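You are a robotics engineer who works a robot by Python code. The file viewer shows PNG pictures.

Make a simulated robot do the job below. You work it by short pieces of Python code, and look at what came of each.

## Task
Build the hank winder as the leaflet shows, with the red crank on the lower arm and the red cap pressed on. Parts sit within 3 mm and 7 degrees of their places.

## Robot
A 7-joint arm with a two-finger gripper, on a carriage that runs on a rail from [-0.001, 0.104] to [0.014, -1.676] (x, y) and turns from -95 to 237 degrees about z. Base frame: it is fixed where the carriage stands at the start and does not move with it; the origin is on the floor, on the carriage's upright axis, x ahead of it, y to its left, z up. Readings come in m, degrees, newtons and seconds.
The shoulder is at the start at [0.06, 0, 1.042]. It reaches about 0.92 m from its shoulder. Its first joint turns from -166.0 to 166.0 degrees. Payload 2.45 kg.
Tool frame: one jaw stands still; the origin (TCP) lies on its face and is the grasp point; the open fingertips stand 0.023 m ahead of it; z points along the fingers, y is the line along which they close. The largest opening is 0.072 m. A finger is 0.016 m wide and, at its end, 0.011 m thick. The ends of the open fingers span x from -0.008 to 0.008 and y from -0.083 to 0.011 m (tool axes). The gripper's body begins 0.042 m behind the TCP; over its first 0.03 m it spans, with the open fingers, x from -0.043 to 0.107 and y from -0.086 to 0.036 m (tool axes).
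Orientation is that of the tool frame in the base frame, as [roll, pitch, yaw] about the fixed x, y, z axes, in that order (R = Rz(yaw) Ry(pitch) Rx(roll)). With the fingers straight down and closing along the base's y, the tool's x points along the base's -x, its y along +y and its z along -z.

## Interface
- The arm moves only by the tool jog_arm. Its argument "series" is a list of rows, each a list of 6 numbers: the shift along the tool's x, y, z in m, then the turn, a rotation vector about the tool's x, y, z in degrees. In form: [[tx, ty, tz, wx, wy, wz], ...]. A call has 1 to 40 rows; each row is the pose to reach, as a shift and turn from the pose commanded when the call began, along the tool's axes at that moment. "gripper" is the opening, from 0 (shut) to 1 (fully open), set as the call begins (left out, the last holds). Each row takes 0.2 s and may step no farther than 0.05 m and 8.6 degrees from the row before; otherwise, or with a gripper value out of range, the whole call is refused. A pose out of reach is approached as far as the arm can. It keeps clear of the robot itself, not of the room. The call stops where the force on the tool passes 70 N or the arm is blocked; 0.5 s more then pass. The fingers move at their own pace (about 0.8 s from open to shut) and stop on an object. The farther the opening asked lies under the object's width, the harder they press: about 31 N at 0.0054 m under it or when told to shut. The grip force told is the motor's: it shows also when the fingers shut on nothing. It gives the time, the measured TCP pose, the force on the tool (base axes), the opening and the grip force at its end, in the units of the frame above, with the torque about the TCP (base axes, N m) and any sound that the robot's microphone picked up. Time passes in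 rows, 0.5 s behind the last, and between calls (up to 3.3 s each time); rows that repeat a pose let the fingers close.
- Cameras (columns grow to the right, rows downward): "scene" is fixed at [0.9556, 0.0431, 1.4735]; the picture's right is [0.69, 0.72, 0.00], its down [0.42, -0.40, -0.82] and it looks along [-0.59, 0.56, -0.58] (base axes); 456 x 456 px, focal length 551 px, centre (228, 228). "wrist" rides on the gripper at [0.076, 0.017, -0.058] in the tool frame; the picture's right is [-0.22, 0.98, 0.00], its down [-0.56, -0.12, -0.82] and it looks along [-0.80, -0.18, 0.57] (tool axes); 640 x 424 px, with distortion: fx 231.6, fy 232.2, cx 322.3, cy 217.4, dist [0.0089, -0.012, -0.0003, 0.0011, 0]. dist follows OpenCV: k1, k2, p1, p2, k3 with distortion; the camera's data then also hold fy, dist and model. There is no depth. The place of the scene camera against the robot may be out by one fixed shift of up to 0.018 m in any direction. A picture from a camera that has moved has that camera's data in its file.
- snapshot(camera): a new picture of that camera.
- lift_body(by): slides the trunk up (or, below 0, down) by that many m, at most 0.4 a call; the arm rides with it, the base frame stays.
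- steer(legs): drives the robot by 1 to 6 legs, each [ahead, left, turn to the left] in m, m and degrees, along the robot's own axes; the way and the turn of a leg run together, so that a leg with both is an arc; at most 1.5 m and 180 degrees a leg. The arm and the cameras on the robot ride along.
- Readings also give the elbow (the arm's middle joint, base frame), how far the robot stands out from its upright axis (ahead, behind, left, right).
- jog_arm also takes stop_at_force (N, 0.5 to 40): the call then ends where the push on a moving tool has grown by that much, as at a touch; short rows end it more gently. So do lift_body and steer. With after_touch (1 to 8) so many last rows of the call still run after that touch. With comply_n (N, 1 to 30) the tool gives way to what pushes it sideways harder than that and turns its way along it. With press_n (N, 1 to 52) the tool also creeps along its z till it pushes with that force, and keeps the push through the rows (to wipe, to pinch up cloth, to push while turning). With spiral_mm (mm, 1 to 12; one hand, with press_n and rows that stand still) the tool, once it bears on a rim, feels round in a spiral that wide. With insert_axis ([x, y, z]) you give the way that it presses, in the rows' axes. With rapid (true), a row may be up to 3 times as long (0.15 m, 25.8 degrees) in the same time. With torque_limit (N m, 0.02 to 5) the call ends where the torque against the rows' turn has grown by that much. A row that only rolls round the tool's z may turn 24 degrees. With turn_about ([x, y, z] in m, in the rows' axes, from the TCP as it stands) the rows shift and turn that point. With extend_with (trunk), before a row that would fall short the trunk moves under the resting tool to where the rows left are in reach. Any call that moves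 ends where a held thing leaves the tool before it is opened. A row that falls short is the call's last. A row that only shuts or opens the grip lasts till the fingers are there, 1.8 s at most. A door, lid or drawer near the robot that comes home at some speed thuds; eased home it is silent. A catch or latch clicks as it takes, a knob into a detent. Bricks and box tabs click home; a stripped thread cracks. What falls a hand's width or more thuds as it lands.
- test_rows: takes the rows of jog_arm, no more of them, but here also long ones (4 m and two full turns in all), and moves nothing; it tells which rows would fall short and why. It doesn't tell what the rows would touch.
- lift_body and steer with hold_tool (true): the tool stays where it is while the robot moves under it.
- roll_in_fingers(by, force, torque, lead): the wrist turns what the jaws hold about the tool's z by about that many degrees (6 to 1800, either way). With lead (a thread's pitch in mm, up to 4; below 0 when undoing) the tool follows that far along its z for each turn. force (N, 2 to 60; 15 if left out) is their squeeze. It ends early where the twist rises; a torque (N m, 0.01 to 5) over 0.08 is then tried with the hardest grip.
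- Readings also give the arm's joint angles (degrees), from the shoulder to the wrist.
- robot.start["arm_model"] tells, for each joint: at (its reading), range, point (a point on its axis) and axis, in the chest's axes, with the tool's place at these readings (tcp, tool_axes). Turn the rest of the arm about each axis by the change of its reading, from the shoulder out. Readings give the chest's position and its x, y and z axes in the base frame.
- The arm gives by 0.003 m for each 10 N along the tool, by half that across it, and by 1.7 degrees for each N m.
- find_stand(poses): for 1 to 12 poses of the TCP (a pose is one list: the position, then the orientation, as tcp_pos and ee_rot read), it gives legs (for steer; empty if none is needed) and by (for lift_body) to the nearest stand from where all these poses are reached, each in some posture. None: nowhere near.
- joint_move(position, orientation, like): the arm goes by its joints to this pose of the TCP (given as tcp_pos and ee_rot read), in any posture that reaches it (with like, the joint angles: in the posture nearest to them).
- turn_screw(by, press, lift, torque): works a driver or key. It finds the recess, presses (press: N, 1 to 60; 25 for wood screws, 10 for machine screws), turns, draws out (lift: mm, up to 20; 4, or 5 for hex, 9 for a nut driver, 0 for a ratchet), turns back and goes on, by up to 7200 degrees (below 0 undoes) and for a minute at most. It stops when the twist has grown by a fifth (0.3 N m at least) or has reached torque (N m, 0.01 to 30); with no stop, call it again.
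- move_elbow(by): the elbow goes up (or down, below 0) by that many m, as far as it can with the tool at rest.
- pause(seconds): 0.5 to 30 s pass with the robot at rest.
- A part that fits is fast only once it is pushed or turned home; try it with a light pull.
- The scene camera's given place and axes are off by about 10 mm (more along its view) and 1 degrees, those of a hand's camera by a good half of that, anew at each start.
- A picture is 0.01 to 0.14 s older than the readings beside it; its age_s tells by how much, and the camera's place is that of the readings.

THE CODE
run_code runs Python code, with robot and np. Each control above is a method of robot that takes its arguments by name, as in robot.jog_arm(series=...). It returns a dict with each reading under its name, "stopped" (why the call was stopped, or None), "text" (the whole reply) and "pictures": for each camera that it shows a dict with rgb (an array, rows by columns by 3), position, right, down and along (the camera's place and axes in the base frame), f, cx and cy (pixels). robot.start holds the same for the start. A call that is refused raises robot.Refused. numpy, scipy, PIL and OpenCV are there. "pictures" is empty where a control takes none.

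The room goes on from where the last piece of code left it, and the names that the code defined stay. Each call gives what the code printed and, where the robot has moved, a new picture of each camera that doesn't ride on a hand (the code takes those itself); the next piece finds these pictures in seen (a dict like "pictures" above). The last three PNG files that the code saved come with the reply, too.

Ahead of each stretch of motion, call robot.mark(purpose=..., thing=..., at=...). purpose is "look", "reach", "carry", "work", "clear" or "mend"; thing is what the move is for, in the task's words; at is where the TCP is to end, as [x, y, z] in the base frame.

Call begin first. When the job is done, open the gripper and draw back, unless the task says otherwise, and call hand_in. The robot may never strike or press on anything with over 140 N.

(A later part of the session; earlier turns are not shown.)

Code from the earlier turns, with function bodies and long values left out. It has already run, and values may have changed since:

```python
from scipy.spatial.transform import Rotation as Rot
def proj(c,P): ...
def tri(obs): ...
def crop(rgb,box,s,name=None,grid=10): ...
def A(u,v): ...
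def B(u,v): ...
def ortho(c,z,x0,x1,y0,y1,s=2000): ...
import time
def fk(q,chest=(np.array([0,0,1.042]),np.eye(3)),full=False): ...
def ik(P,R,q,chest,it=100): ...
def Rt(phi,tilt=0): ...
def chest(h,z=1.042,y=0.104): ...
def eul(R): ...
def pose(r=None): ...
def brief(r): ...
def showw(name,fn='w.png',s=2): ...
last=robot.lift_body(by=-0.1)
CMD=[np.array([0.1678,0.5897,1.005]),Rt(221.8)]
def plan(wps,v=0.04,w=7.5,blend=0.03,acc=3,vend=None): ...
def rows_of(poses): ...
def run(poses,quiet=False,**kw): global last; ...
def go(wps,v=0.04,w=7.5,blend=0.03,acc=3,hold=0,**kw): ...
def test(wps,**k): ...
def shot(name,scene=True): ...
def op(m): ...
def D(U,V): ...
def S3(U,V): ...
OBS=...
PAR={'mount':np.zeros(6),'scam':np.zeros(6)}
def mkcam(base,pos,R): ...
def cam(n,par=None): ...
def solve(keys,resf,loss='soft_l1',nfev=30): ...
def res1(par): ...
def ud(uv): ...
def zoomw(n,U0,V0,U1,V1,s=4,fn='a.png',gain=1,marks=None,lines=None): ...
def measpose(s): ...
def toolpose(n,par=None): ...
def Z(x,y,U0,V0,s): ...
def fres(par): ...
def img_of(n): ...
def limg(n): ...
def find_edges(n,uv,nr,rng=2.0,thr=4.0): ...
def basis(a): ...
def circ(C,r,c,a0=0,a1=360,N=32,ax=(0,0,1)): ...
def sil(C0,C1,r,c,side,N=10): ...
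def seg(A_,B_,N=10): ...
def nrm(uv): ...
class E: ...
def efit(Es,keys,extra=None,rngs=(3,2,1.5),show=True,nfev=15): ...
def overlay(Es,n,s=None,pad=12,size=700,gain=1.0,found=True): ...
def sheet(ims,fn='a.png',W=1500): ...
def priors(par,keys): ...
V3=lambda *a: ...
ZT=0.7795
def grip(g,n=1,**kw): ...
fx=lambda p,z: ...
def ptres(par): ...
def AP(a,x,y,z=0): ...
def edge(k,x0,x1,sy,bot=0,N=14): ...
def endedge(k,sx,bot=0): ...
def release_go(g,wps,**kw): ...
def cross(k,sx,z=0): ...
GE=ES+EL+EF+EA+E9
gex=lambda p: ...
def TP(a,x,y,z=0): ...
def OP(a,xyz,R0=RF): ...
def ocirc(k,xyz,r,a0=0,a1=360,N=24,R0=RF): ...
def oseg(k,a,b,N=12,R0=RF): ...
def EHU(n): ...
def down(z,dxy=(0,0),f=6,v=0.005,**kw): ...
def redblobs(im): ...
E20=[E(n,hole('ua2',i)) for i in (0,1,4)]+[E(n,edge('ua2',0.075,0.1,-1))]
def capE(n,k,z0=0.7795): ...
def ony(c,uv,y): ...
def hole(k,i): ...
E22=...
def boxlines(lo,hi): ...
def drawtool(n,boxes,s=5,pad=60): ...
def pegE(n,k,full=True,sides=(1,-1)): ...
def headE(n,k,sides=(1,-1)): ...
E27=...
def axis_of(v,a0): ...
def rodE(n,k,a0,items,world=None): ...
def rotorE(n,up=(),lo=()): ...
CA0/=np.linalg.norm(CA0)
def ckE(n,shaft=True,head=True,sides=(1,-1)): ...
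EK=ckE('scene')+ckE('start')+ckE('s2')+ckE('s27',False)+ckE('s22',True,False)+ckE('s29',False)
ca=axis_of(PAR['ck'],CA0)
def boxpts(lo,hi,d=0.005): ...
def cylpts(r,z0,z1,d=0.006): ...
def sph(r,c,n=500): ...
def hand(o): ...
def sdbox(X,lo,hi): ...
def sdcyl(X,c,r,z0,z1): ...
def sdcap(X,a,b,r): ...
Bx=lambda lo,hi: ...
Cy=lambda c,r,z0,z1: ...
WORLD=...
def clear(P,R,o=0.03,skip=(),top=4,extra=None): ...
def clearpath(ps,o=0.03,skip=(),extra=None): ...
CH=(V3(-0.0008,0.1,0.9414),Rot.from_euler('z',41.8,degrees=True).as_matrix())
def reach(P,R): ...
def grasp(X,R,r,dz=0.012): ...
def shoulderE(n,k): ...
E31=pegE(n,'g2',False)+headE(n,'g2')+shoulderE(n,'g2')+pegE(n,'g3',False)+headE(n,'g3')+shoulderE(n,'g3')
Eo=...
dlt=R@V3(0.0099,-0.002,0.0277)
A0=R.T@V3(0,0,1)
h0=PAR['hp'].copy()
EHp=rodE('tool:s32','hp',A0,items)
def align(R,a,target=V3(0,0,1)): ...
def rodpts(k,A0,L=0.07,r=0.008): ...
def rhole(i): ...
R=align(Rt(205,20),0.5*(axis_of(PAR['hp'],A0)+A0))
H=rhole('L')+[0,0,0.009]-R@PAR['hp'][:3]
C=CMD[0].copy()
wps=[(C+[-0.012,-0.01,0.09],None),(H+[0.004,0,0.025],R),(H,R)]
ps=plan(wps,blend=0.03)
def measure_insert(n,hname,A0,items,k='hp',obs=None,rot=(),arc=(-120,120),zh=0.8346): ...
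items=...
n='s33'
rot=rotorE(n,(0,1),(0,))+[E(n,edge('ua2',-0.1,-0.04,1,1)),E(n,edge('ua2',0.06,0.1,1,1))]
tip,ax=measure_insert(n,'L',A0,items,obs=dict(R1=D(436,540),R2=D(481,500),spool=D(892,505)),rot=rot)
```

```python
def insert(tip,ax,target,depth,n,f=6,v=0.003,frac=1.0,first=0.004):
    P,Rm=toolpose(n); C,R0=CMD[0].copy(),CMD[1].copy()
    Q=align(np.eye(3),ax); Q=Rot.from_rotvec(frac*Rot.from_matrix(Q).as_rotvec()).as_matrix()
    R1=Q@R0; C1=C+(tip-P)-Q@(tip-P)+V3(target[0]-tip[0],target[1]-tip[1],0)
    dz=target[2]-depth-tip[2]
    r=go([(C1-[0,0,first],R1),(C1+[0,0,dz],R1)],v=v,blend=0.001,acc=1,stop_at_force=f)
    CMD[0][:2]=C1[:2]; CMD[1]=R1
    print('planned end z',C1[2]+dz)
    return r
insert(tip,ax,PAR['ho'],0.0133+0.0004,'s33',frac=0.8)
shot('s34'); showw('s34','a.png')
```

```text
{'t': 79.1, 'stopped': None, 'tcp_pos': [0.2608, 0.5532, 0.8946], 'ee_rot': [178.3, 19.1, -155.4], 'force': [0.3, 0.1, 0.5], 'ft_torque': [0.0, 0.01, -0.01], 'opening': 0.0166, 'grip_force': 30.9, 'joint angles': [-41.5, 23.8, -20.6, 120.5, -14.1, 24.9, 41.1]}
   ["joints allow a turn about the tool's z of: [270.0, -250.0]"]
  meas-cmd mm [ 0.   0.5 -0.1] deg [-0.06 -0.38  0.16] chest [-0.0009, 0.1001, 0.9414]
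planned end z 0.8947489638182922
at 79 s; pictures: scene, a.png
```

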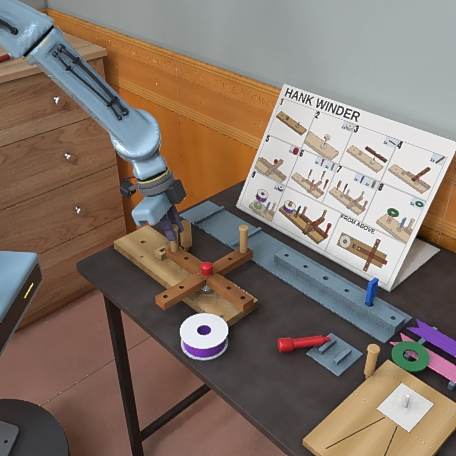

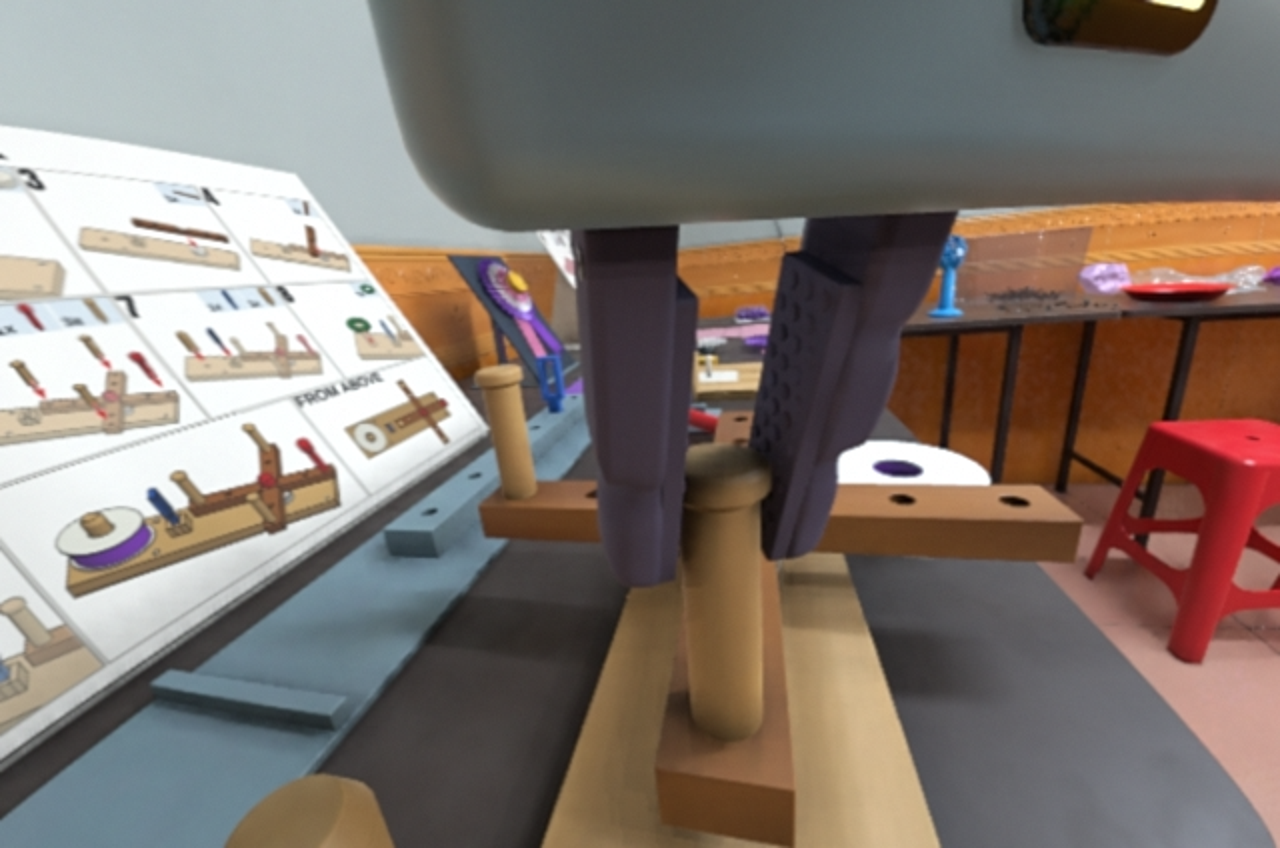

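```python
WORLD['pegL']=Cy(rhole('L'),0.0095,0.835,0.892)
R=Rt(215,30); HD=V3(*PAR['g3'],ZT+0.0675); G=grasp(HD,R,0.0093+0.003,0.006)-[0.001,0,0]
C=CMD[0].copy(); Y=CMD[1][:,1]
wps=[(C+0.003*Y+[0,0,0.008],None),(C+0.004*Y+[0.003,0,0.05],None),(V3(0.42,0.58,0.95),Rt(210,25)),(G+[-0.012,-0.005,0.052],R),(G+[0,0,0.03],R)]
ps=plan(wps,blend=0.02); print(clearpath(ps,0.034)); test(wps,blend=0.02)
robot.mark(purpose='reach',thing='wooden peg',at=list(G))
release_go(op(0.034),wps,blend=0.02)
shot('s35'); showw('s35','a.png')
n='s35'; PAR['d_s35']=np.zeros(6)
E35=pegE(n,'g3',False)+headE(n,'g3')+shoulderE(n,'g3')
efit(E35,['d_s35'],rngs=(5,3,2))
P,R=toolpose(n); hd=R.T@(V3(*PAR['g3'],ZT+0.0675)-P); print('head in tool',hd,'est-cmd',P-CMD[0])
sheet([overlay(E35,n,size=600,gain=1.2)],'b.png')
```

```text
[((0.0, 0), ('fix', 'pegL')), ((9.0, 14), ('fix', 'peg3')), ((13.1, 0), ('mov', 'pegL')), ((14.3, 14), ('mov', 'peg3')), ((41.3, 0), ('mov', 'lower')), ((41.4, 0), ('fix', 'lower'))]
15 every row is in reach
{'t': 83.0, 'stopped': None, 'tcp_pos': [0.6798, 0.6094, 0.8829], 'ee_rot': [179.9, 29.9, -145.0], 'force': [-0.4, -0.3, 0.0], 'ft_torque': [0.01, 0.01, 0.01], 'opening': 0.034, 'grip_force': 0.0, 'joint angles': [4.3, 62.5, -2.6, 44.1, -11.2, 50.6, -12.6]}
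   ["joints allow a turn about the tool's z of: [210.0, -170.0]"]
  meas-cmd mm [ 1.  -0.6  0.7] deg [0.01 0.13 0.05] chest [-0.0009, 0.1, 0.9414]
px rms {'s35': 0.45}
d_s35 [-0.07 -0.68 -1.03  0.1   0.19 -0.08] +- [0.31 0.12 0.2  1.78 2.03 2.1 ]
head in tool [ 0.0138 -0.0115  0.0315] est-cmd [ 0.0008 -0.0011 -0.001 ]
at 83 s; pictures: scene, a.png, b.png
```

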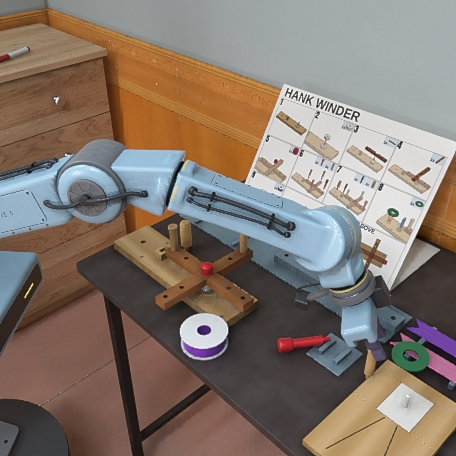

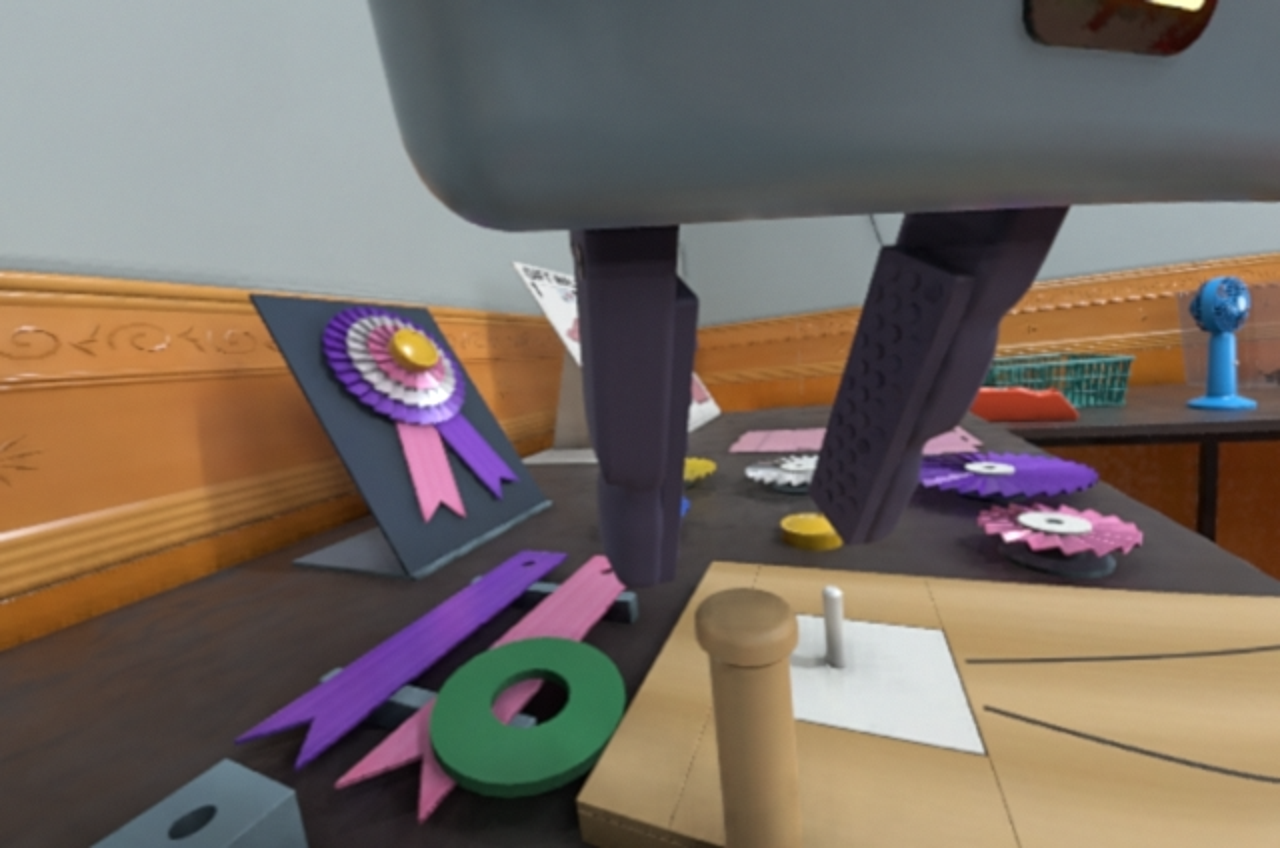

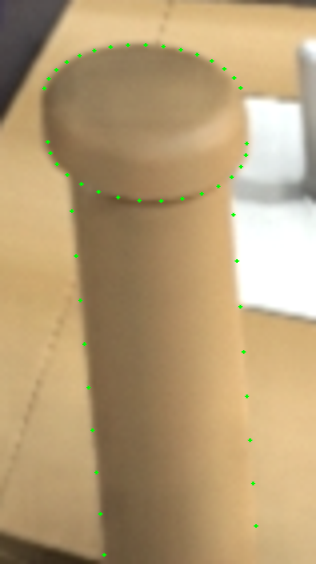

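```python
C=CMD[0].copy(); R=CMD[1].copy(); dlt=R@V3(hd[0],hd[1]+0.0095,hd[2]-0.006)
go([(C+R@V3(0.008,0,0.0145),None),(C+dlt,None)],v=0.012,blend=0.004,acc=2)
grip(0.0,2); shot('s36')
A0=R.T@V3(0,0,1); PAR['hp']=np.r_[V3(0,-0.0087,0.006)-0.0675*A0,0,0]
h0=PAR['hp'].copy(); EHp=rodE('tool:s36','hp',A0,items)
efit(EHp,['hp'],extra=lambda p:np.r_[(p['hp'][:3]-h0[:3])@A0/0.0004,p['hp'][3:]/0.02],rngs=(4,3,2)); print(h0)
sheet([overlay(EHp,'tool:s36',size=700,gain=1.5,pad=30)],'b.png'); showw('s36','a.png')
```

```text
{'t': 84.2, 'stopped': None, 'tcp_pos': [0.6797, 0.6089, 0.8526], 'ee_rot': [179.8, 30.0, -144.9], 'force': [0.5, -0.4, 1.0], 'ft_torque': [-0.03, -0.01, 0.03], 'opening': 0.034, 'grip_force': 0.0, 'joint angles': [4.5, 64.1, -2.3, 45.9, -10.2, 46.6, -11.5]}
   ["joints allow a turn about the tool's z of: [210.0, -180.0]"]
  meas-cmd mm [-0.9  0.1 -0.6] deg [0.14 0.1  0.2 ] chest [-0.0008, 0.1, 0.9414]
{'t': 85.1, 'stopped': None, 'tcp_pos': [0.6797, 0.6089, 0.8526], 'ee_rot': [179.8, 30.0, -144.9], 'force': [0.3, 0.3, 0.6], 'ft_torque': [-0.02, 0.01, -0.02], 'opening': 0.0173, 'grip_force': 30.7, 'joint angles': [4.5, 64.1, -2.3, 45.9, -10.2, 46.6, -11.5]}
   ['mean force: [-0.15, 0.05, 0.29]', "joints allow a turn about the tool's z of: [210.0, -180.0]"]
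  meas-cmd mm [-0.9  0.1 -0.6] deg [0.14 0.1  0.2 ] chest [-0.0008, 0.1, 0.9414]
px rms {'tool:s36': 0.48}
hp [33.73 -9.78 64.43 -5.79 19.42] +- [0.09 0.08 0.15 4.36 3.01]
[ 0.0338 -0.0087  0.0645  0.      0.    ]
at 85 s; pictures: scene, b.png, a.png
```

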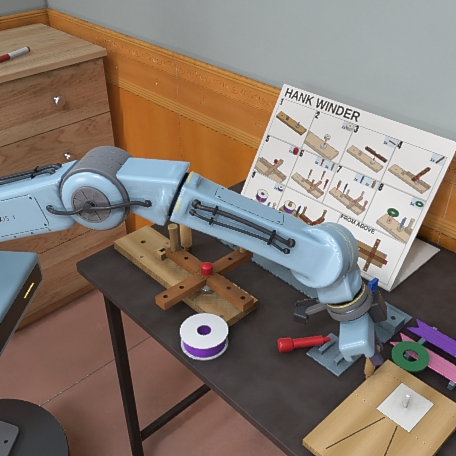

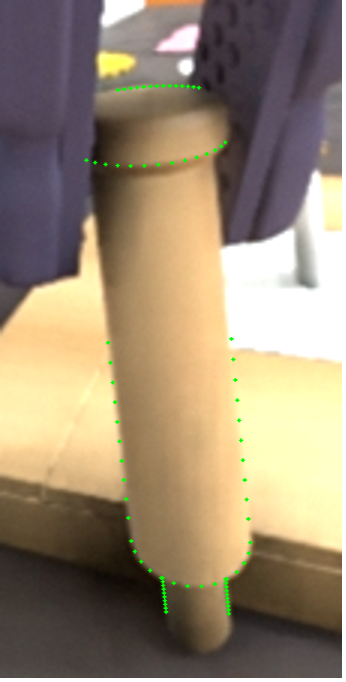

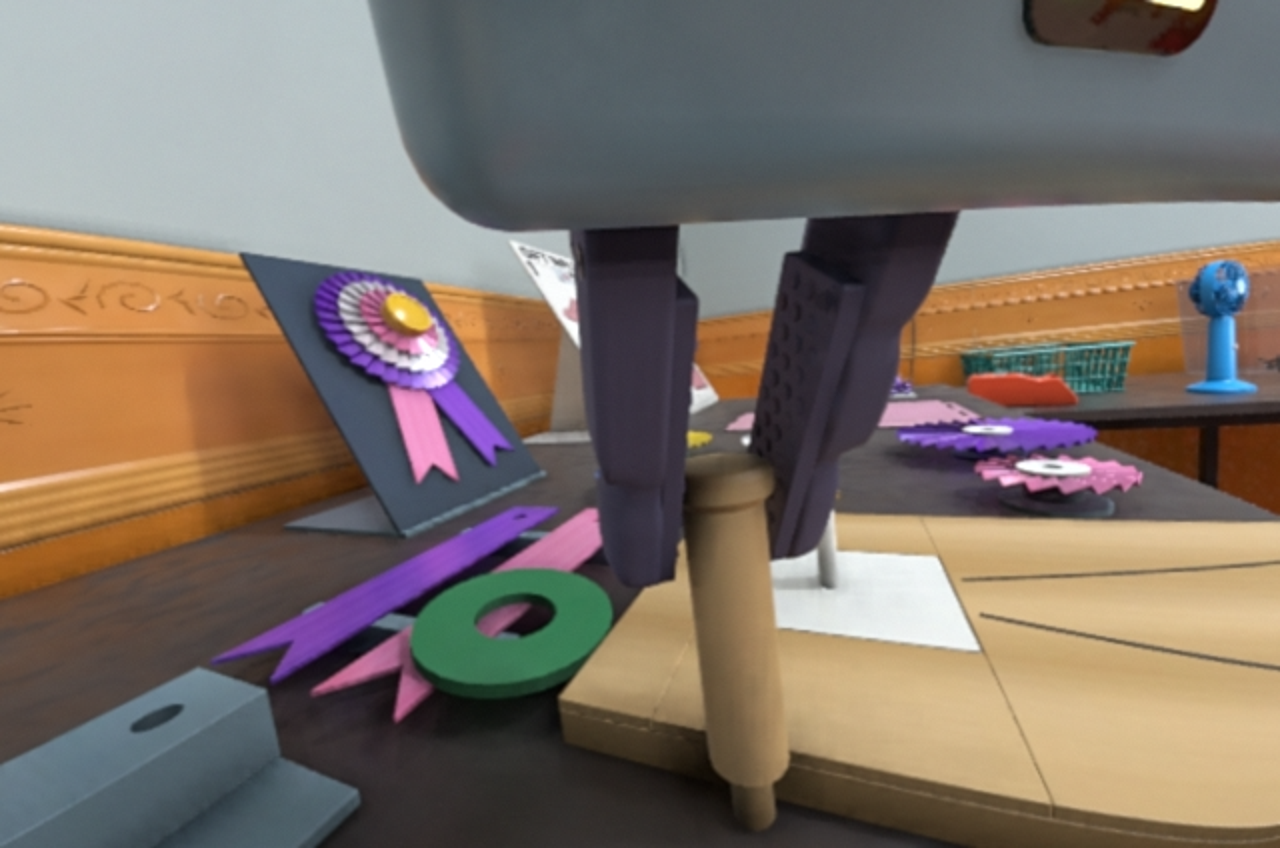

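```python
del WORLD['peg3']
def simpath(ps,q=None):
    q=np.radians(last['joint angles']) if q is None else q; out=[]
    for P,R in ps:
        q,e=ik(P,R,q,CH); out.append(np.r_[np.degrees(q).round(0),round(e,3)])
    return np.array(out),q
R=align(Rt(270,30),axis_of(PAR['hp'],A0)); H=rhole('N')+[0,0,0.009]-R@PAR['hp'][:3]
C=CMD[0].copy()
wps=[(C+[-0.006,-0.002,0.02],None),(C+[-0.03,-0.02,0.085],Rt(220,30)),(H+[0.004,0,0.025],R),(H,R)]
ps=plan(wps,blend=0.03); print(clearpath(ps,0.017,extra=rodpts('hp',A0))); r=test(wps,blend=0.03); print(simpath(ps)[0][::3])
robot.mark(purpose='carry',thing='wooden peg',at=list(H-[0,0,0.022]))
if 'every row' in r['text']:
    go(wps,blend=0.03)
    shot('s37'); showw('s37','a.png')
```

```text
[((1.1, 0), ('held', 'board2')), ((6.8, 0), ('held', 'table')), ((8.6, 13), ('held', 'upper')), ((38.7, 0), ('cam', 'crank')), ((39.4, 1), ('held', 'holder')), ((43.6, 0), ('mov', 'board2'))]
14 every row is in reach
[[  4.  63.  -3.  47. -10.  47. -11.   0.]
 [  7.  49.   3.  63.  -9.  45. -20.   0.]
 [ 18.  35.  18.  92.  -4.  32. -36.   0.]
 [ 35.  27.  36. 112.   2.  27. -54.   0.]
 [ 49.  24.  52. 126.   7.  24. -69.   0.]]
{'t': 88.4, 'stopped': None, 'tcp_pos': [0.3526, 0.4467, 0.9151], 'ee_rot': [178.8, 29.5, -90.5], 'force': [-0.5, 1.0, -0.4], 'ft_torque': [0.01, -0.01, 0.02], 'opening': 0.0173, 'grip_force': 31.1, 'joint angles': [47.7, 25.4, 50.9, 126.8, 6.6, 21.2, -66.9]}
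   ["joints allow a turn about the tool's z of: [290.0, -170.0]"]
  meas-cmd mm [ 0.2 -0.8 -1.4] deg [-0.16 -0.07  0.1 ] chest [-0.001, 0.1, 0.9414]
at 88 s; pictures: scene, a.png
```

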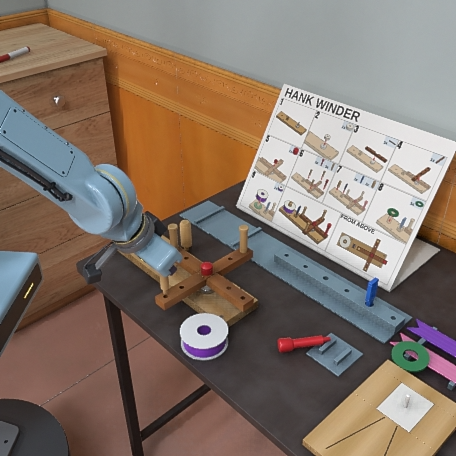

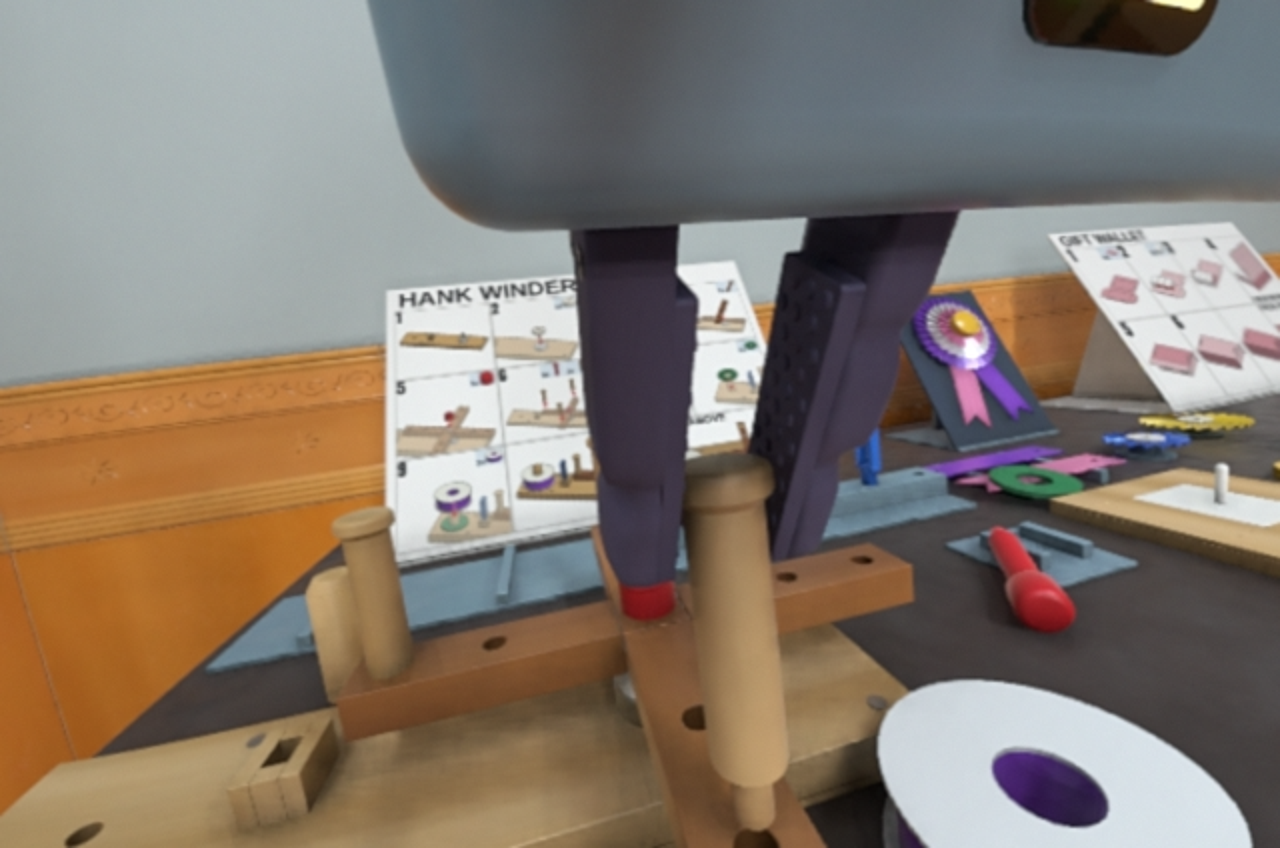

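```python
n='s37'
rot=rotorE(n,(),(1,3,4))+[E(n,lambda p,c:circ(AP(p['ua2'],-0.06,0),p['rh'][0],c,-150,-20)),E(n,edge('ua2',-0.085,-0.02,1)),E(n,edge('ua2',-0.095,-0.082,-1))]
tip,ax=measure_insert(n,'N',A0,items,obs=dict(spool=D(1050,787),SCc=D(877,703),SCa=D(256,741),plc=D(1137,564),b2a=D(1052,503)),rot=rot,arc=(95,265))
sheet([overlay(rot,n,size=1300)],'a.png')
```

```text
px rms {'s37': 0.4}
d_s37 [ 0.46  0.43  0.2   0.9  -0.48  0.14] +- [0.29 0.26 0.28 1.65 1.01 1.3 ]
ua2 [ 360.71  546.29  834.87 1570.73] +- [0.21 0.26 0.24 1.9 ]
px rms {'s37': 0.74}
ho [360.78 450.48 834.6 ] +- [0.14 0.15 0.1 ]
px rms {'tool:s37': 0.56}
hp [ 33.67  -9.78  64.17 -14.26  23.32] +- [0.09 0.09 0.15 4.17 3.11]
tip [0.361  0.4503 0.8433] hole seen [0.3608 0.4505 0.8346] hole model [0.3607 0.4503 0.8349] axis [-0.0052 -0.0065  1.    ] est-cmd [ 0.0002  0.0004 -0.0006]
at 88 s; pictures: b.png, a.png
```

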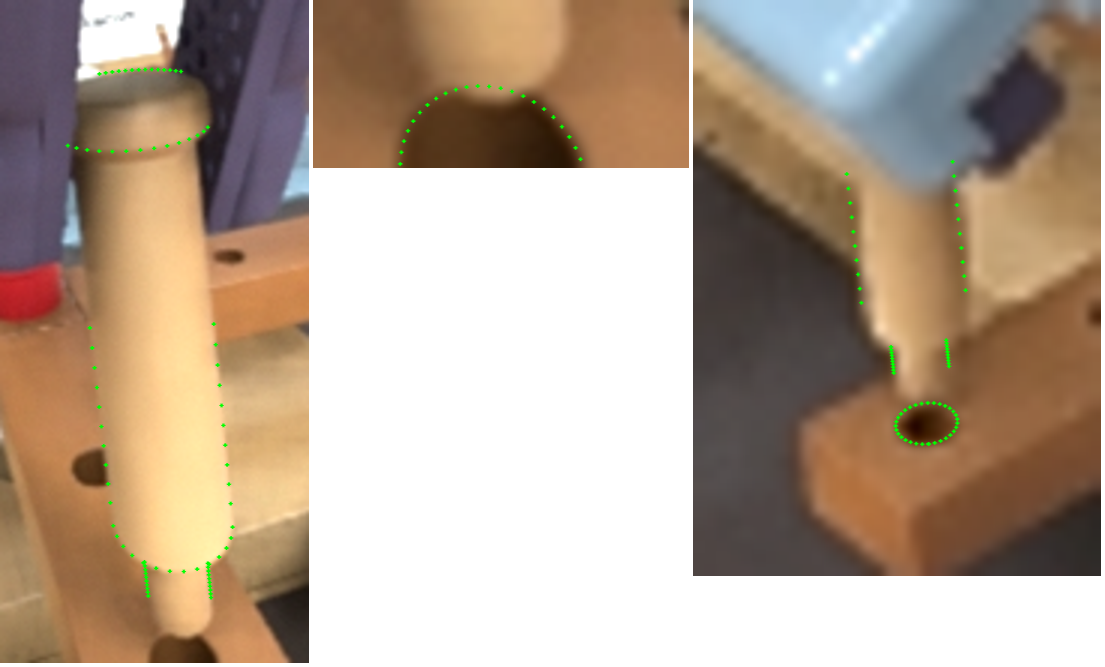

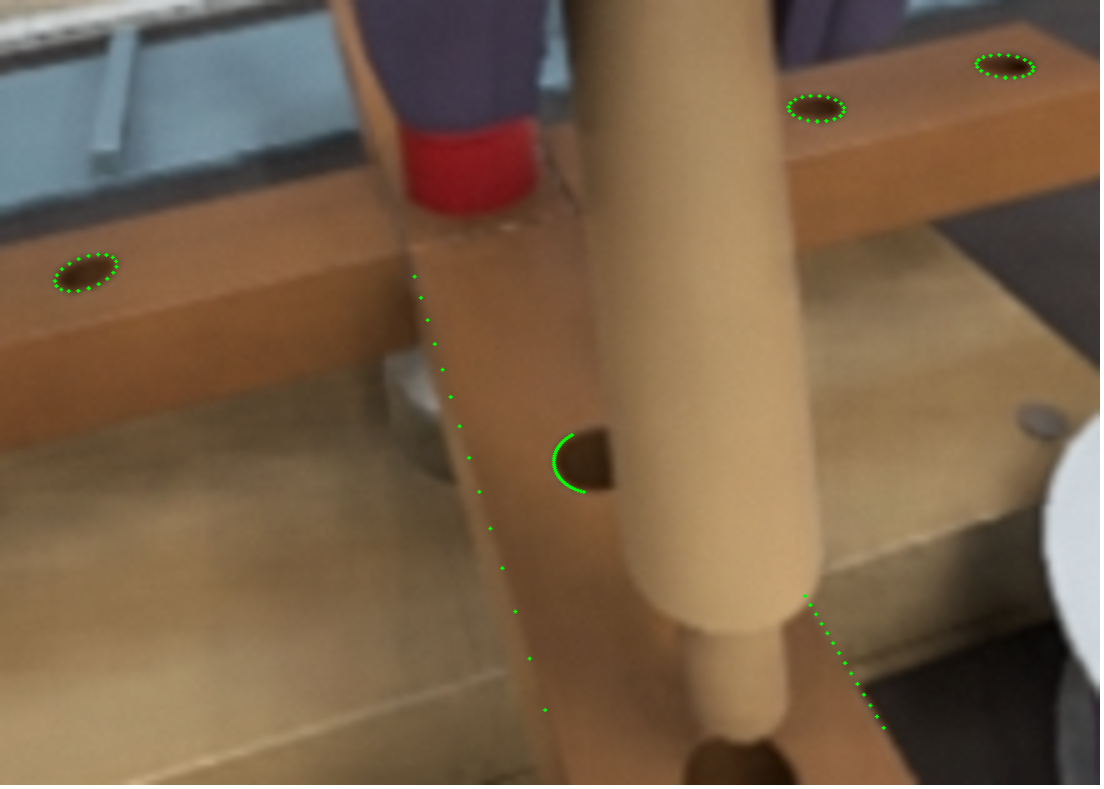

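```python
insert(tip,ax,PAR['ho'],0.0133+0.0004,'s37',frac=0.5)
shot('s38'); showw('s38','a.png')
WORLD['pegN']=Cy(rhole('N'),0.0095,0.835,0.892)
d_=-ca
def Rcrank(e,roll):
    "e: angle between tool z and the crank's head->tip axis; roll about that axis"
    up=V3(0,0,1)-d_*d_[2]; up/=np.linalg.norm(up)
    up=Rot.from_rotvec(d_*np.radians(roll)).as_matrix()@up
    e=np.radians(e); z=np.cos(e)*d_-np.sin(e)*up; x=np.sin(e)*d_+np.cos(e)*up
    return np.array([x,np.cross(z,x),z]).T
for e in (45,50,55):
    for roll in (0,10,15):
        R=Rcrank(e,roll); P=grasp(PAR['ck'][:3]+0.044*ca,R,0.0085,0.0155)
        print(e,roll,clear(P,R,0.03,('crank',),5),clear(P,R,0.03,[k for k in WORLD if k!='crank'],2))
```

```text
{'t': 90.3, 'stopped': None, 'tcp_pos': [0.3526, 0.4469, 0.8939], 'ee_rot': [178.8, 29.5, -90.6], 'force': [-0.2, 0.2, 0.2], 'ft_torque': [0.03, 0.01, 0.01], 'opening': 0.0173, 'grip_force': 31.2, 'joint angles': [45.7, 28.1, 48.9, 128.0, 6.5, 16.9, -65.9]}
   ["joints allow a turn about the tool's z of: [300.0, -170.0]"]
  meas-cmd mm [ 0.3 -1.  -0.2] deg [ 0.02 -0.22 -0.  ] chest [-0.0008, 0.1, 0.9414]
planned end z 0.8941323055357452
45 0 [(-0.2, 'body', 'lower'), (3.2, 'fix', 'table'), (3.2, 'mov', 'table'), (8.9, 'fix', 'holder'), (20.9, 'motor', 'table')] [(0.9, 'fix', 'crank'), (11.4, 'mov', 'crank')]
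45 10 [(-0.0, 'fix', 'table'), (7.1, 'mov', 'table'), (8.1, 'fix', 'holder'), (11.1, 'body', 'lower'), (15.8, 'motor', 'table')] [(0.9, 'fix', 'crank'), (11.4, 'mov', 'crank')]
45 15 [(-1.5, 'fix', 'table'), (8.0, 'fix', 'holder'), (9.1, 'mov', 'table'), (13.2, 'motor', 'table'), (16.6, 'body', 'lower')] [(0.9, 'fix', 'crank'), (11.4, 'mov', 'crank')]
50 0 [(3.2, 'fix', 'table'), (3.2, 'mov', 'table'), (6.4, 'body', 'lower'), (8.6, 'fix', 'holder'), (27.1, 'motor', 'table')] [(1.0, 'fix', 'crank'), (12.1, 'mov', 'crank')]
50 10 [(-0.0, 'fix', 'table'), (7.1, 'mov', 'table'), (8.0, 'fix', 'holder'), (16.5, 'body', 'lower'), (21.9, 'motor', 'table')] [(1.0, 'fix', 'crank'), (12.1, 'mov', 'crank')]
50 15 [(-1.5, 'fix', 'table'), (7.9, 'fix', 'holder'), (9.1, 'mov', 'table'), (19.2, 'motor', 'table'), (21.7, 'body', 'lower')] [(1.0, 'fix', 'crank'), (12.1, 'mov', 'crank')]
55 0 [(3.3, 'fix', 'table'), (3.3, 'mov', 'table'), (8.4, 'fix', 'holder'), (13.1, 'body', 'lower'), (32.8, 'mov', 'holder')] [(1.0, 'fix', 'crank'), (12.8, 'mov', 'crank')]
55 10 [(0.1, 'fix', 'table'), (7.2, 'mov', 'table'), (8.1, 'fix', 'holder'), (22.2, 'body', 'lower'), (27.9, 'motor', 'table')] [(1.0, 'fix', 'crank'), (12.8, 'mov', 'crank')]
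55 15 [(-1.4, 'fix', 'table'), (8.0, 'fix', 'holder'), (9.2, 'mov', 'table'), (25.1, 'motor', 'table'), (26.8, 'body', 'lower')] [(1.0, 'fix', 'crank'), (12.8, 'mov', 'crank')]
at 90 s; pictures: scene, a.png
```

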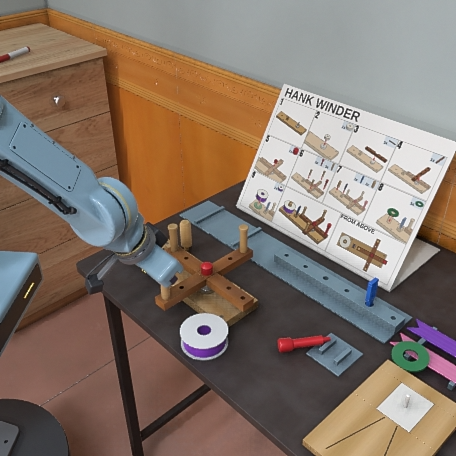

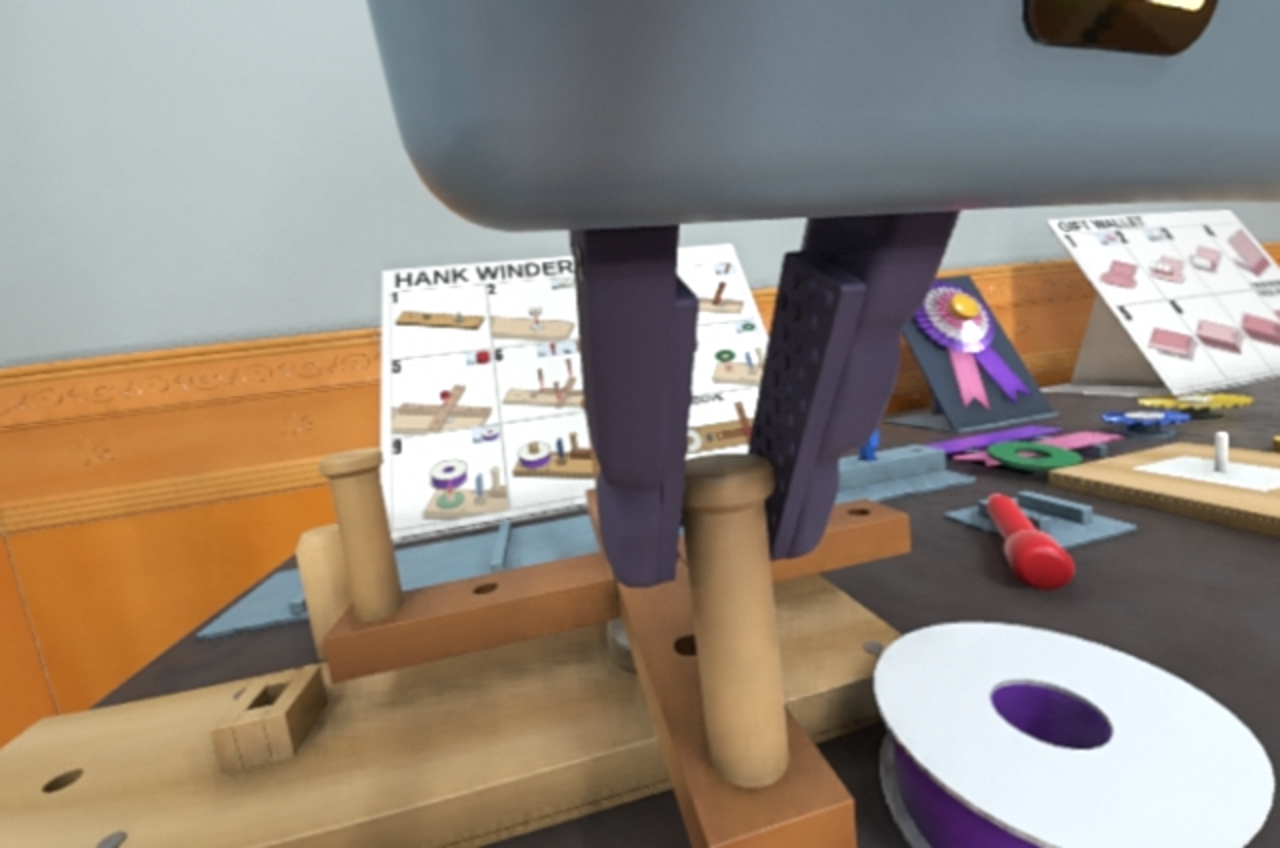

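```python
RK=Rcrank(52,4); GK_=grasp(PAR['ck'][:3]+0.044*ca,RK,0.0075+0.003,0.016)
C=CMD[0].copy(); Y=CMD[1][:,1]
def fromposes(P0,R0,wps,**k):
    sv=[CMD[0],CMD[1]]; CMD[0],CMD[1]=P0,R0
    try: ps=plan(wps,**k)
    finally: CMD[0],CMD[1]=sv
    return ps
for mid in [Rt(330,0),Rt(340,-15),Rt(330,20),Rt(350,-30)]:
    wps=[(C+0.003*Y+[0,0,0.008],None),(C+0.004*Y+[0.003,0,0.05],None),(V3(0.52,0.52,0.94),mid),(GK_+[0,0,0.06],RK),(GK_+[0,0,0.03],RK)]
    ps=plan(wps,blend=0.03,w=8); S,q=simpath(ps+[(GK_,RK)])
    print(len(ps),'maxstep',np.abs(np.diff(S[:,:7],axis=0)).max(0),'err',S[:,7].max()); print(S[::5]); print(S[-1])
A0=RK.T@ca; tipT=RK.T@(PAR['ck'][:3]-GK_)+[0,0.0035,0]; print(A0,tipT)
for phi in (300,315,330,345,360):
    R=Rt(phi,52); H=rhole('R')-[0,0,0.0133]-R@tipT
    print(phi,reach(H,R),clear(H,R,0.03,('crank',),4))
```

```text
24 maxstep [4. 3. 7. 7. 9. 7. 9.] err 0.0
[[  47.   26.   50.  128.    7.   19.  -66.    0.]
 [  36.   32.   43.  103.  -22.   52.  -82.    0.]
 [  22.   46.   36.   74.  -51.   81. -118.    0.]
 [  27.   46.   41.   84.  -59.   52. -129.    0.]
 [  33.   52.   46.   90.  -71.   25. -144.    0.]]
[  30.   56.   36.   90.  -79.    9. -136.    0.]
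24 maxstep [5. 4. 7. 5. 8. 7. 9.] err 0.0
[[  47.   26.   50.  128.    7.   19.  -66.    0.]
 [  34.   28.   41.  107.  -23.   48.  -78.    0.]
 [  20.   39.   33.   85.  -52.   70. -105.    0.]
 [  22.   43.   35.   87.  -64.   51. -121.    0.]
 [  32.   50.   43.   91.  -72.   23. -140.    0.]]
[  30.   56.   36.   90.  -79.    9. -136.    0.]
24 maxstep [ 3.  4.  6.  9.  7. 10. 11.] err 0.0
[[  47.   26.   50.  128.    7.   19.  -66.    0.]
 [  42.   37.   49.  100.  -19.   56.  -90.    0.]
 [  30.   53.   47.   67.  -46.   88. -131.    0.]
 [  32.   52.   50.   79.  -56.   60. -142.    0.]
 [  36.   54.   50.   88.  -70.   29. -149.    0.]]
[  31.   57.   38.   90.  -83.   11. -135.    0.]
25 maxstep [ 5.  5.  7.  4.  8.  7. 13.] err 0.0
[[  47.   26.   50.  128.    7.   19.  -66.    0.]
 [  33.   25.   39.  111.  -21.   43.  -73.    0.]
 [  19.   32.   30.   96.  -51.   58.  -90.    0.]
 [  13.   38.   25.   92.  -71.   52. -107.    0.]
 [  26.   45.   34.   94.  -76.   22. -125.    0.]
 [  29.   56.   36.   90.  -79.    9. -137.    0.]]
[  29.   56.   36.   90.  -79.    9. -137.    0.]
[-0.788   0.     -0.6157] [ 0.0347 -0.007   0.0431]
300 0.556 [(9.1, 'cam', 'spool'), (20.0, 'fix', 'lower'), (20.7, 'mov', 'lower'), (37.5, 'cam', 'table')]
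315 0.596 [(20.0, 'fix', 'lower'), (20.2, 'mov', 'lower'), (21.6, 'cam', 'spool'), (37.5, 'cam', 'table')]
330 0.634 [(20.0, 'fix', 'lower'), (21.0, 'mov', 'lower'), (37.5, 'cam', 'table'), (39.4, 'cam', 'spool')]
345 0.668 [(20.0, 'fix', 'lower'), (21.7, 'mov', 'lower'), (37.5, 'cam', 'table'), (53.3, 'fix', 'spool')]
360 0.696 [(20.0, 'fix', 'lower'), (22.0, 'mov', 'lower'), (37.5, 'cam', 'table'), (53.1, 'fix', 'spool')]
at 90 s; pictures: none, as the robot has not moved
```

```python
wps=[(C+0.003*Y+[0,0,0.008],None),(C+0.004*Y+[0.003,0,0.05],None),(V3(0.52,0.52,0.935),Rt(340,-15)),(GK_+[0,0,0.06],RK),(GK_+[0,0,0.032],RK)]
ps=plan(wps,blend=0.03,w=8); print(clearpath(ps,0.032)); r=test(wps,blend=0.03,w=8)
S,q=simpath(ps+[(GK_,RK)])
R=Rt(315,52); H=rhole('R')+[0,0,0.012]-R@tipT
ps2=fromposes(GK_,RK,[(GK_+[0,0,0.06],RK),(V3(0.53,0.53,0.93),Rt(360,5)),(H+[0.01,-0.005,0.03],R),(H,R)],blend=0.03,w=8)
S2,q2=simpath(ps2,q); print(S2[::3],S2[-1])
robot.mark(purpose='reach',thing='red crank',at=list(GK_))
if 'every row' in r['text']:
    release_go(op(0.032),wps,blend=0.03,w=8)
    shot('s39'); showw('s39','a.png')
```

```text
[((0.5, 0), ('fix', 'pegN')), ((10.9, 0), ('mov', 'pegN')), ((15.5, 23), ('fix', 'crank')), ((24.5, 23), ('mov', 'crank')), ((30.9, 23), ('fix', 'holder')), ((33.6, 23), ('body', 'lower'))]
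24 every row is in reach
[[  31.   56.   39.   90.  -77.   12. -140.    0.]
 [  34.   53.   49.   88.  -68.   32. -151.    0.]
 [  30.   51.   47.   80.  -60.   57. -152.    0.]
 [  25.   51.   42.   69.  -55.   82. -151.    0.]
 [  26.   53.   43.   65.  -47.   93. -146.    0.]
 [  33.   55.   49.   70.  -31.   89. -134.    0.]
 [  41.   57.   54.   80.  -13.   77. -122.    0.]] [  41.   59.   54.   83.  -10.   71. -121.    0.]
{'t': 96.0, 'stopped': None, 'tcp_pos': [0.5792, 0.5626, 0.8375], 'ee_rot': [-174.5, -40.7, 50.3], 'force': [-0.4, -0.4, -0.7], 'ft_torque': [-0.01, 0.0, 0.04], 'opening': 0.0326, 'grip_force': 0.0, 'joint angles': [33.0, 55.3, 42.3, 90.2, -73.0, 14.9, -146.8]}
   ["joints allow a turn about the tool's z of: [360.0, -30.0]"]
  meas-cmd mm [0.2 0.2 0.5] deg [0.12 0.12 0.15] chest [-0.001, 0.1, 0.9414]
at 96 s; pictures: scene, a.png
```

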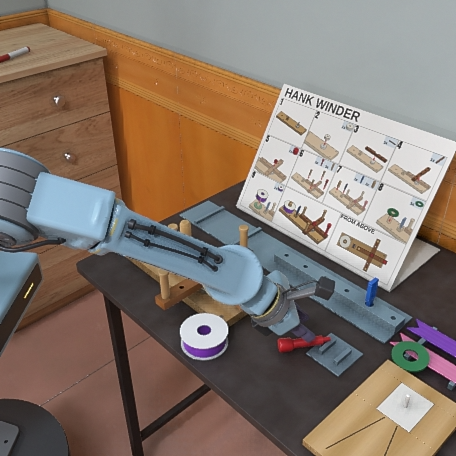

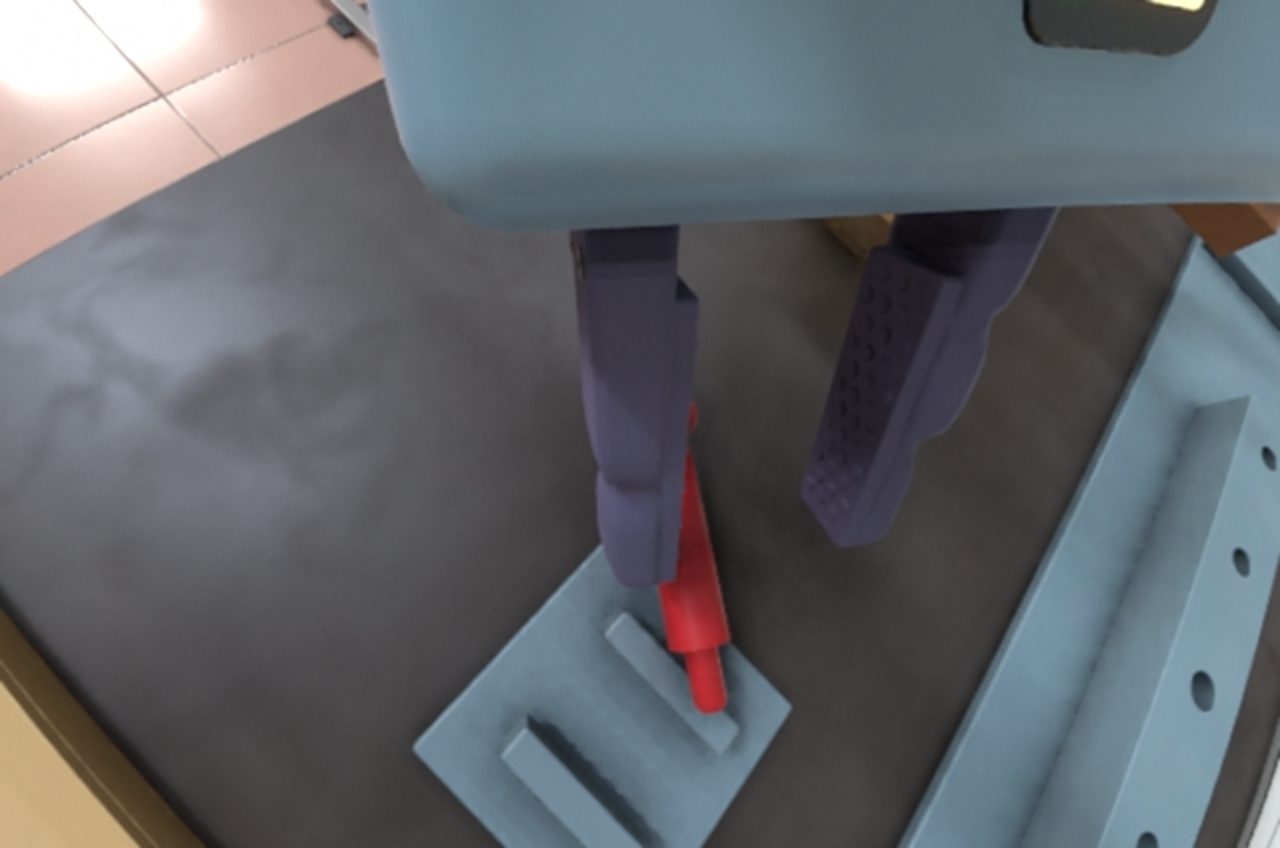

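```python
PAR['d_s39']=np.zeros(6)
OBS['s39']=dict(plc=D(413,748),R1=D(1269,458),R2=D(1241,562),R3=D(1203,691),plb=D(792,708))
for n_,k_,uv in [('s7','R3',D(214,446)),('s11','R3',D(208,439)),('s27','R3',D(201,724)),('s22','R3',D(219,472)),('s29','R3',D(442,470)),('scene','R3',B(513,228)),('scene','plb',B(548,557)),('s27','plb',D(548,488)),('s15','plb',D(1097,458)),('s16','plb',D(1120,427)),('s37','plb',D(946,545)),('s31','plc',D(1144,696))]:
    OBS[n_][k_]=uv
OBS['s35']=dict(b2a=D(577,801))
for k in ('R3','plb'): PAR[k]=tri([(cam(n_),*o[k]) for n_,o in OBS.items() if k in o])[0]
names=sorted({k for o in OBS.values() for k in o})
def ckE2(n):
    pt=lambda p,s:p['ck'][:3]+s*axis_of(p['ck'],CA0)
    return [E(n,lambda p,c,s=s:sil(pt(p,0.016),pt(p,0.03 if s==SIDE else 0.055),p['cd'][0],c,s)) for s in (1,-1)]+[E(n,lambda p,c,s=s:sil(pt(p,0.003),pt(p,0.011),0.004,c,s,5)) for s in (1,-1)]
c=cam('s39'); pt=lambda s:PAR['ck'][:3]+s*ca
SIDE=1 if ud(proj(c,sil(pt(0.02),pt(0.03),0.0075,c,1)))[0,0]<ud(proj(c,sil(pt(0.02),pt(0.03),0.0075,c,-1)))[0,0] else -1
EK2=ckE2('s39')
E33=rotorE('s33',(0,1),(0,)); E37=rotorE('s37',(),(1,3,4)); E29=rotorE('s29',(0,1,3,4),(1,))
GE2=GE+E22+E20+E31+Eo+E35+E27+E33+E37+E29+EK+EK2
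dk=['d_'+n_ for n_ in sorted({e.n for e in GE2}|set(OBS)) if not n_.startswith('scene')]
for k in dk: PAR.setdefault(k,np.zeros(6))
GK=['mount','scam','fing']+dk+names+['spc','spl','fl','pin','la','ua','ad','nw','ua2','g1','g2','g3','ck']
t0=time.time(); ck0=PAR['ck'].copy()
efit(GE2,GK,extra=lambda p:np.r_[gex(p),(p['ck'][:3]-ck0[:3])@CA0/0.0005],rngs=(3,2),nfev=8,show=False)
print(time.time()-t0)
for k in ['mount','scam','fing','ua2','ck','g3','d_s39','d_s37','d_s35','d_s33','d_s31','spc','spl']: print(k,(PAR[k]*1000).round(2))
ca=axis_of(PAR['ck'],CA0); P,R=toolpose('s39'); print('grasp pt in tool',R.T@(PAR['ck'][:3]+0.044*ca-P),'axis in tool',R.T@ca,'est-cmd',P-CMD[0])
sheet([overlay(EK2+[E('s39',lambda p,c:circ(p['ck'][:3],0.003,c,ax=ca)),E('s39',lambda p,c:circ(p['ck'][:3]+0.0133*ca,0.0075,c,ax=ca))],'s39',size=700,gain=1.2)],'b.png')
```

```text
66.5088119506836
mount [-18.09   3.44   6.3    3.73   4.5    1.17]
scam [16.78 -2.72 12.17 -2.19  9.99 13.11]
fing [ 7.6   0.85 23.12  0.02]
ua2 [ 360.52  546.29  835.07 1570.49]
ck [602.38 612.67 796.01 -14.64  -2.23]
g3 [689.3  601.93]
d_s39 [ 0.12 -0.22 -0.09 -0.81 -0.49 -0.51]
d_s37 [ 0.28  0.36  0.35  2.52 -0.13 -0.59]
d_s35 [-0.04 -0.36 -0.9  -0.62  0.7   0.18]
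d_s33 [-0.38  0.29  0.25  0.49  2.12 -0.66]
d_s31 [ 0.12 -0.15  0.01  0.26  4.33 -0.71]
spc [537.9  476.35 790.68  17.05   4.37 778.76]
spl [449.09 462.52 807.65  41.19  12.31 779.5 ]
grasp pt in tool [-0.0211 -0.0088  0.0401] axis in tool [-0.7931 -0.0035 -0.6091] est-cmd [ 0.0008 -0.0003 -0.0001]
at 96 s; pictures: b.png
```

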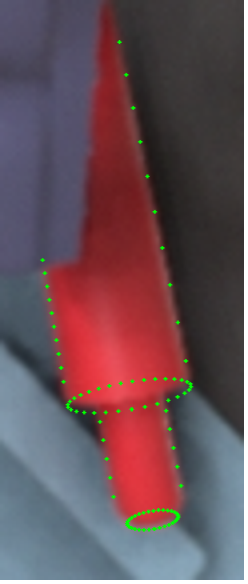

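```python
C=CMD[0].copy(); R=CMD[1].copy(); g=toolpose('s39')[1].T@(PAR['ck'][:3]+0.044*ca-toolpose('s39')[0])
dl=V3(g[0],g[1]+0.0082,g[2]-0.0165)
print(clear(C+R@dl+[0.0008,0,0],R,0.032,('crank',)))
go([(C+R@(dl*0.55+[0,0.0012,0]),None),(C+R@dl,None)],v=0.006,blend=0.002,acc=1,stop_at_force=5)
if last['stopped'] is None:
    grip(0.0,2)
shot('s40'); showw('s40','a.png')
```

```text
[(2.6, 'fix', 'table'), (5.6, 'mov', 'table'), (8.7, 'fix', 'holder'), (12.8, 'body', 'lower')]
{'t': 97.7, 'stopped': None, 'tcp_pos': [0.5755, 0.5639, 0.8072], 'ee_rot': [-174.5, -40.7, 50.3], 'force': [0.0, 0.2, -0.2], 'ft_torque': [0.0, -0.02, 0.02], 'opening': 0.0326, 'grip_force': 0.1, 'joint angles': [28.3, 55.5, 33.9, 90.9, -75.9, 7.4, -137.2]}
   ["joints allow a turn about the tool's z of: [360.0, -40.0]"]
  meas-cmd mm [-0.9  0.3  1.7] deg [0.12 0.12 0.15] chest [-0.0009, 0.1, 0.9414]
{'t': 98.7, 'stopped': None, 'tcp_pos': [0.5755, 0.5639, 0.8072], 'ee_rot': [-174.5, -40.7, 50.3], 'force': [-0.2, -0.2, 0.1], 'ft_torque': [-0.03, 0.0, -0.02], 'opening': 0.0137, 'grip_force': 31.3, 'joint angles': [28.3, 55.5, 33.9, 90.9, -75.9, 7.4, -137.2]}
   ['mean force: [0.2, 0.34, -0.02]', "joints allow a turn about the tool's z of: [360.0, -40.0]"]
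  meas-cmd mm [-0.9  0.3  1.7] deg [0.12 0.12 0.15] chest [-0.0008, 0.1, 0.9414]
at 99 s; pictures: scene, a.png
```

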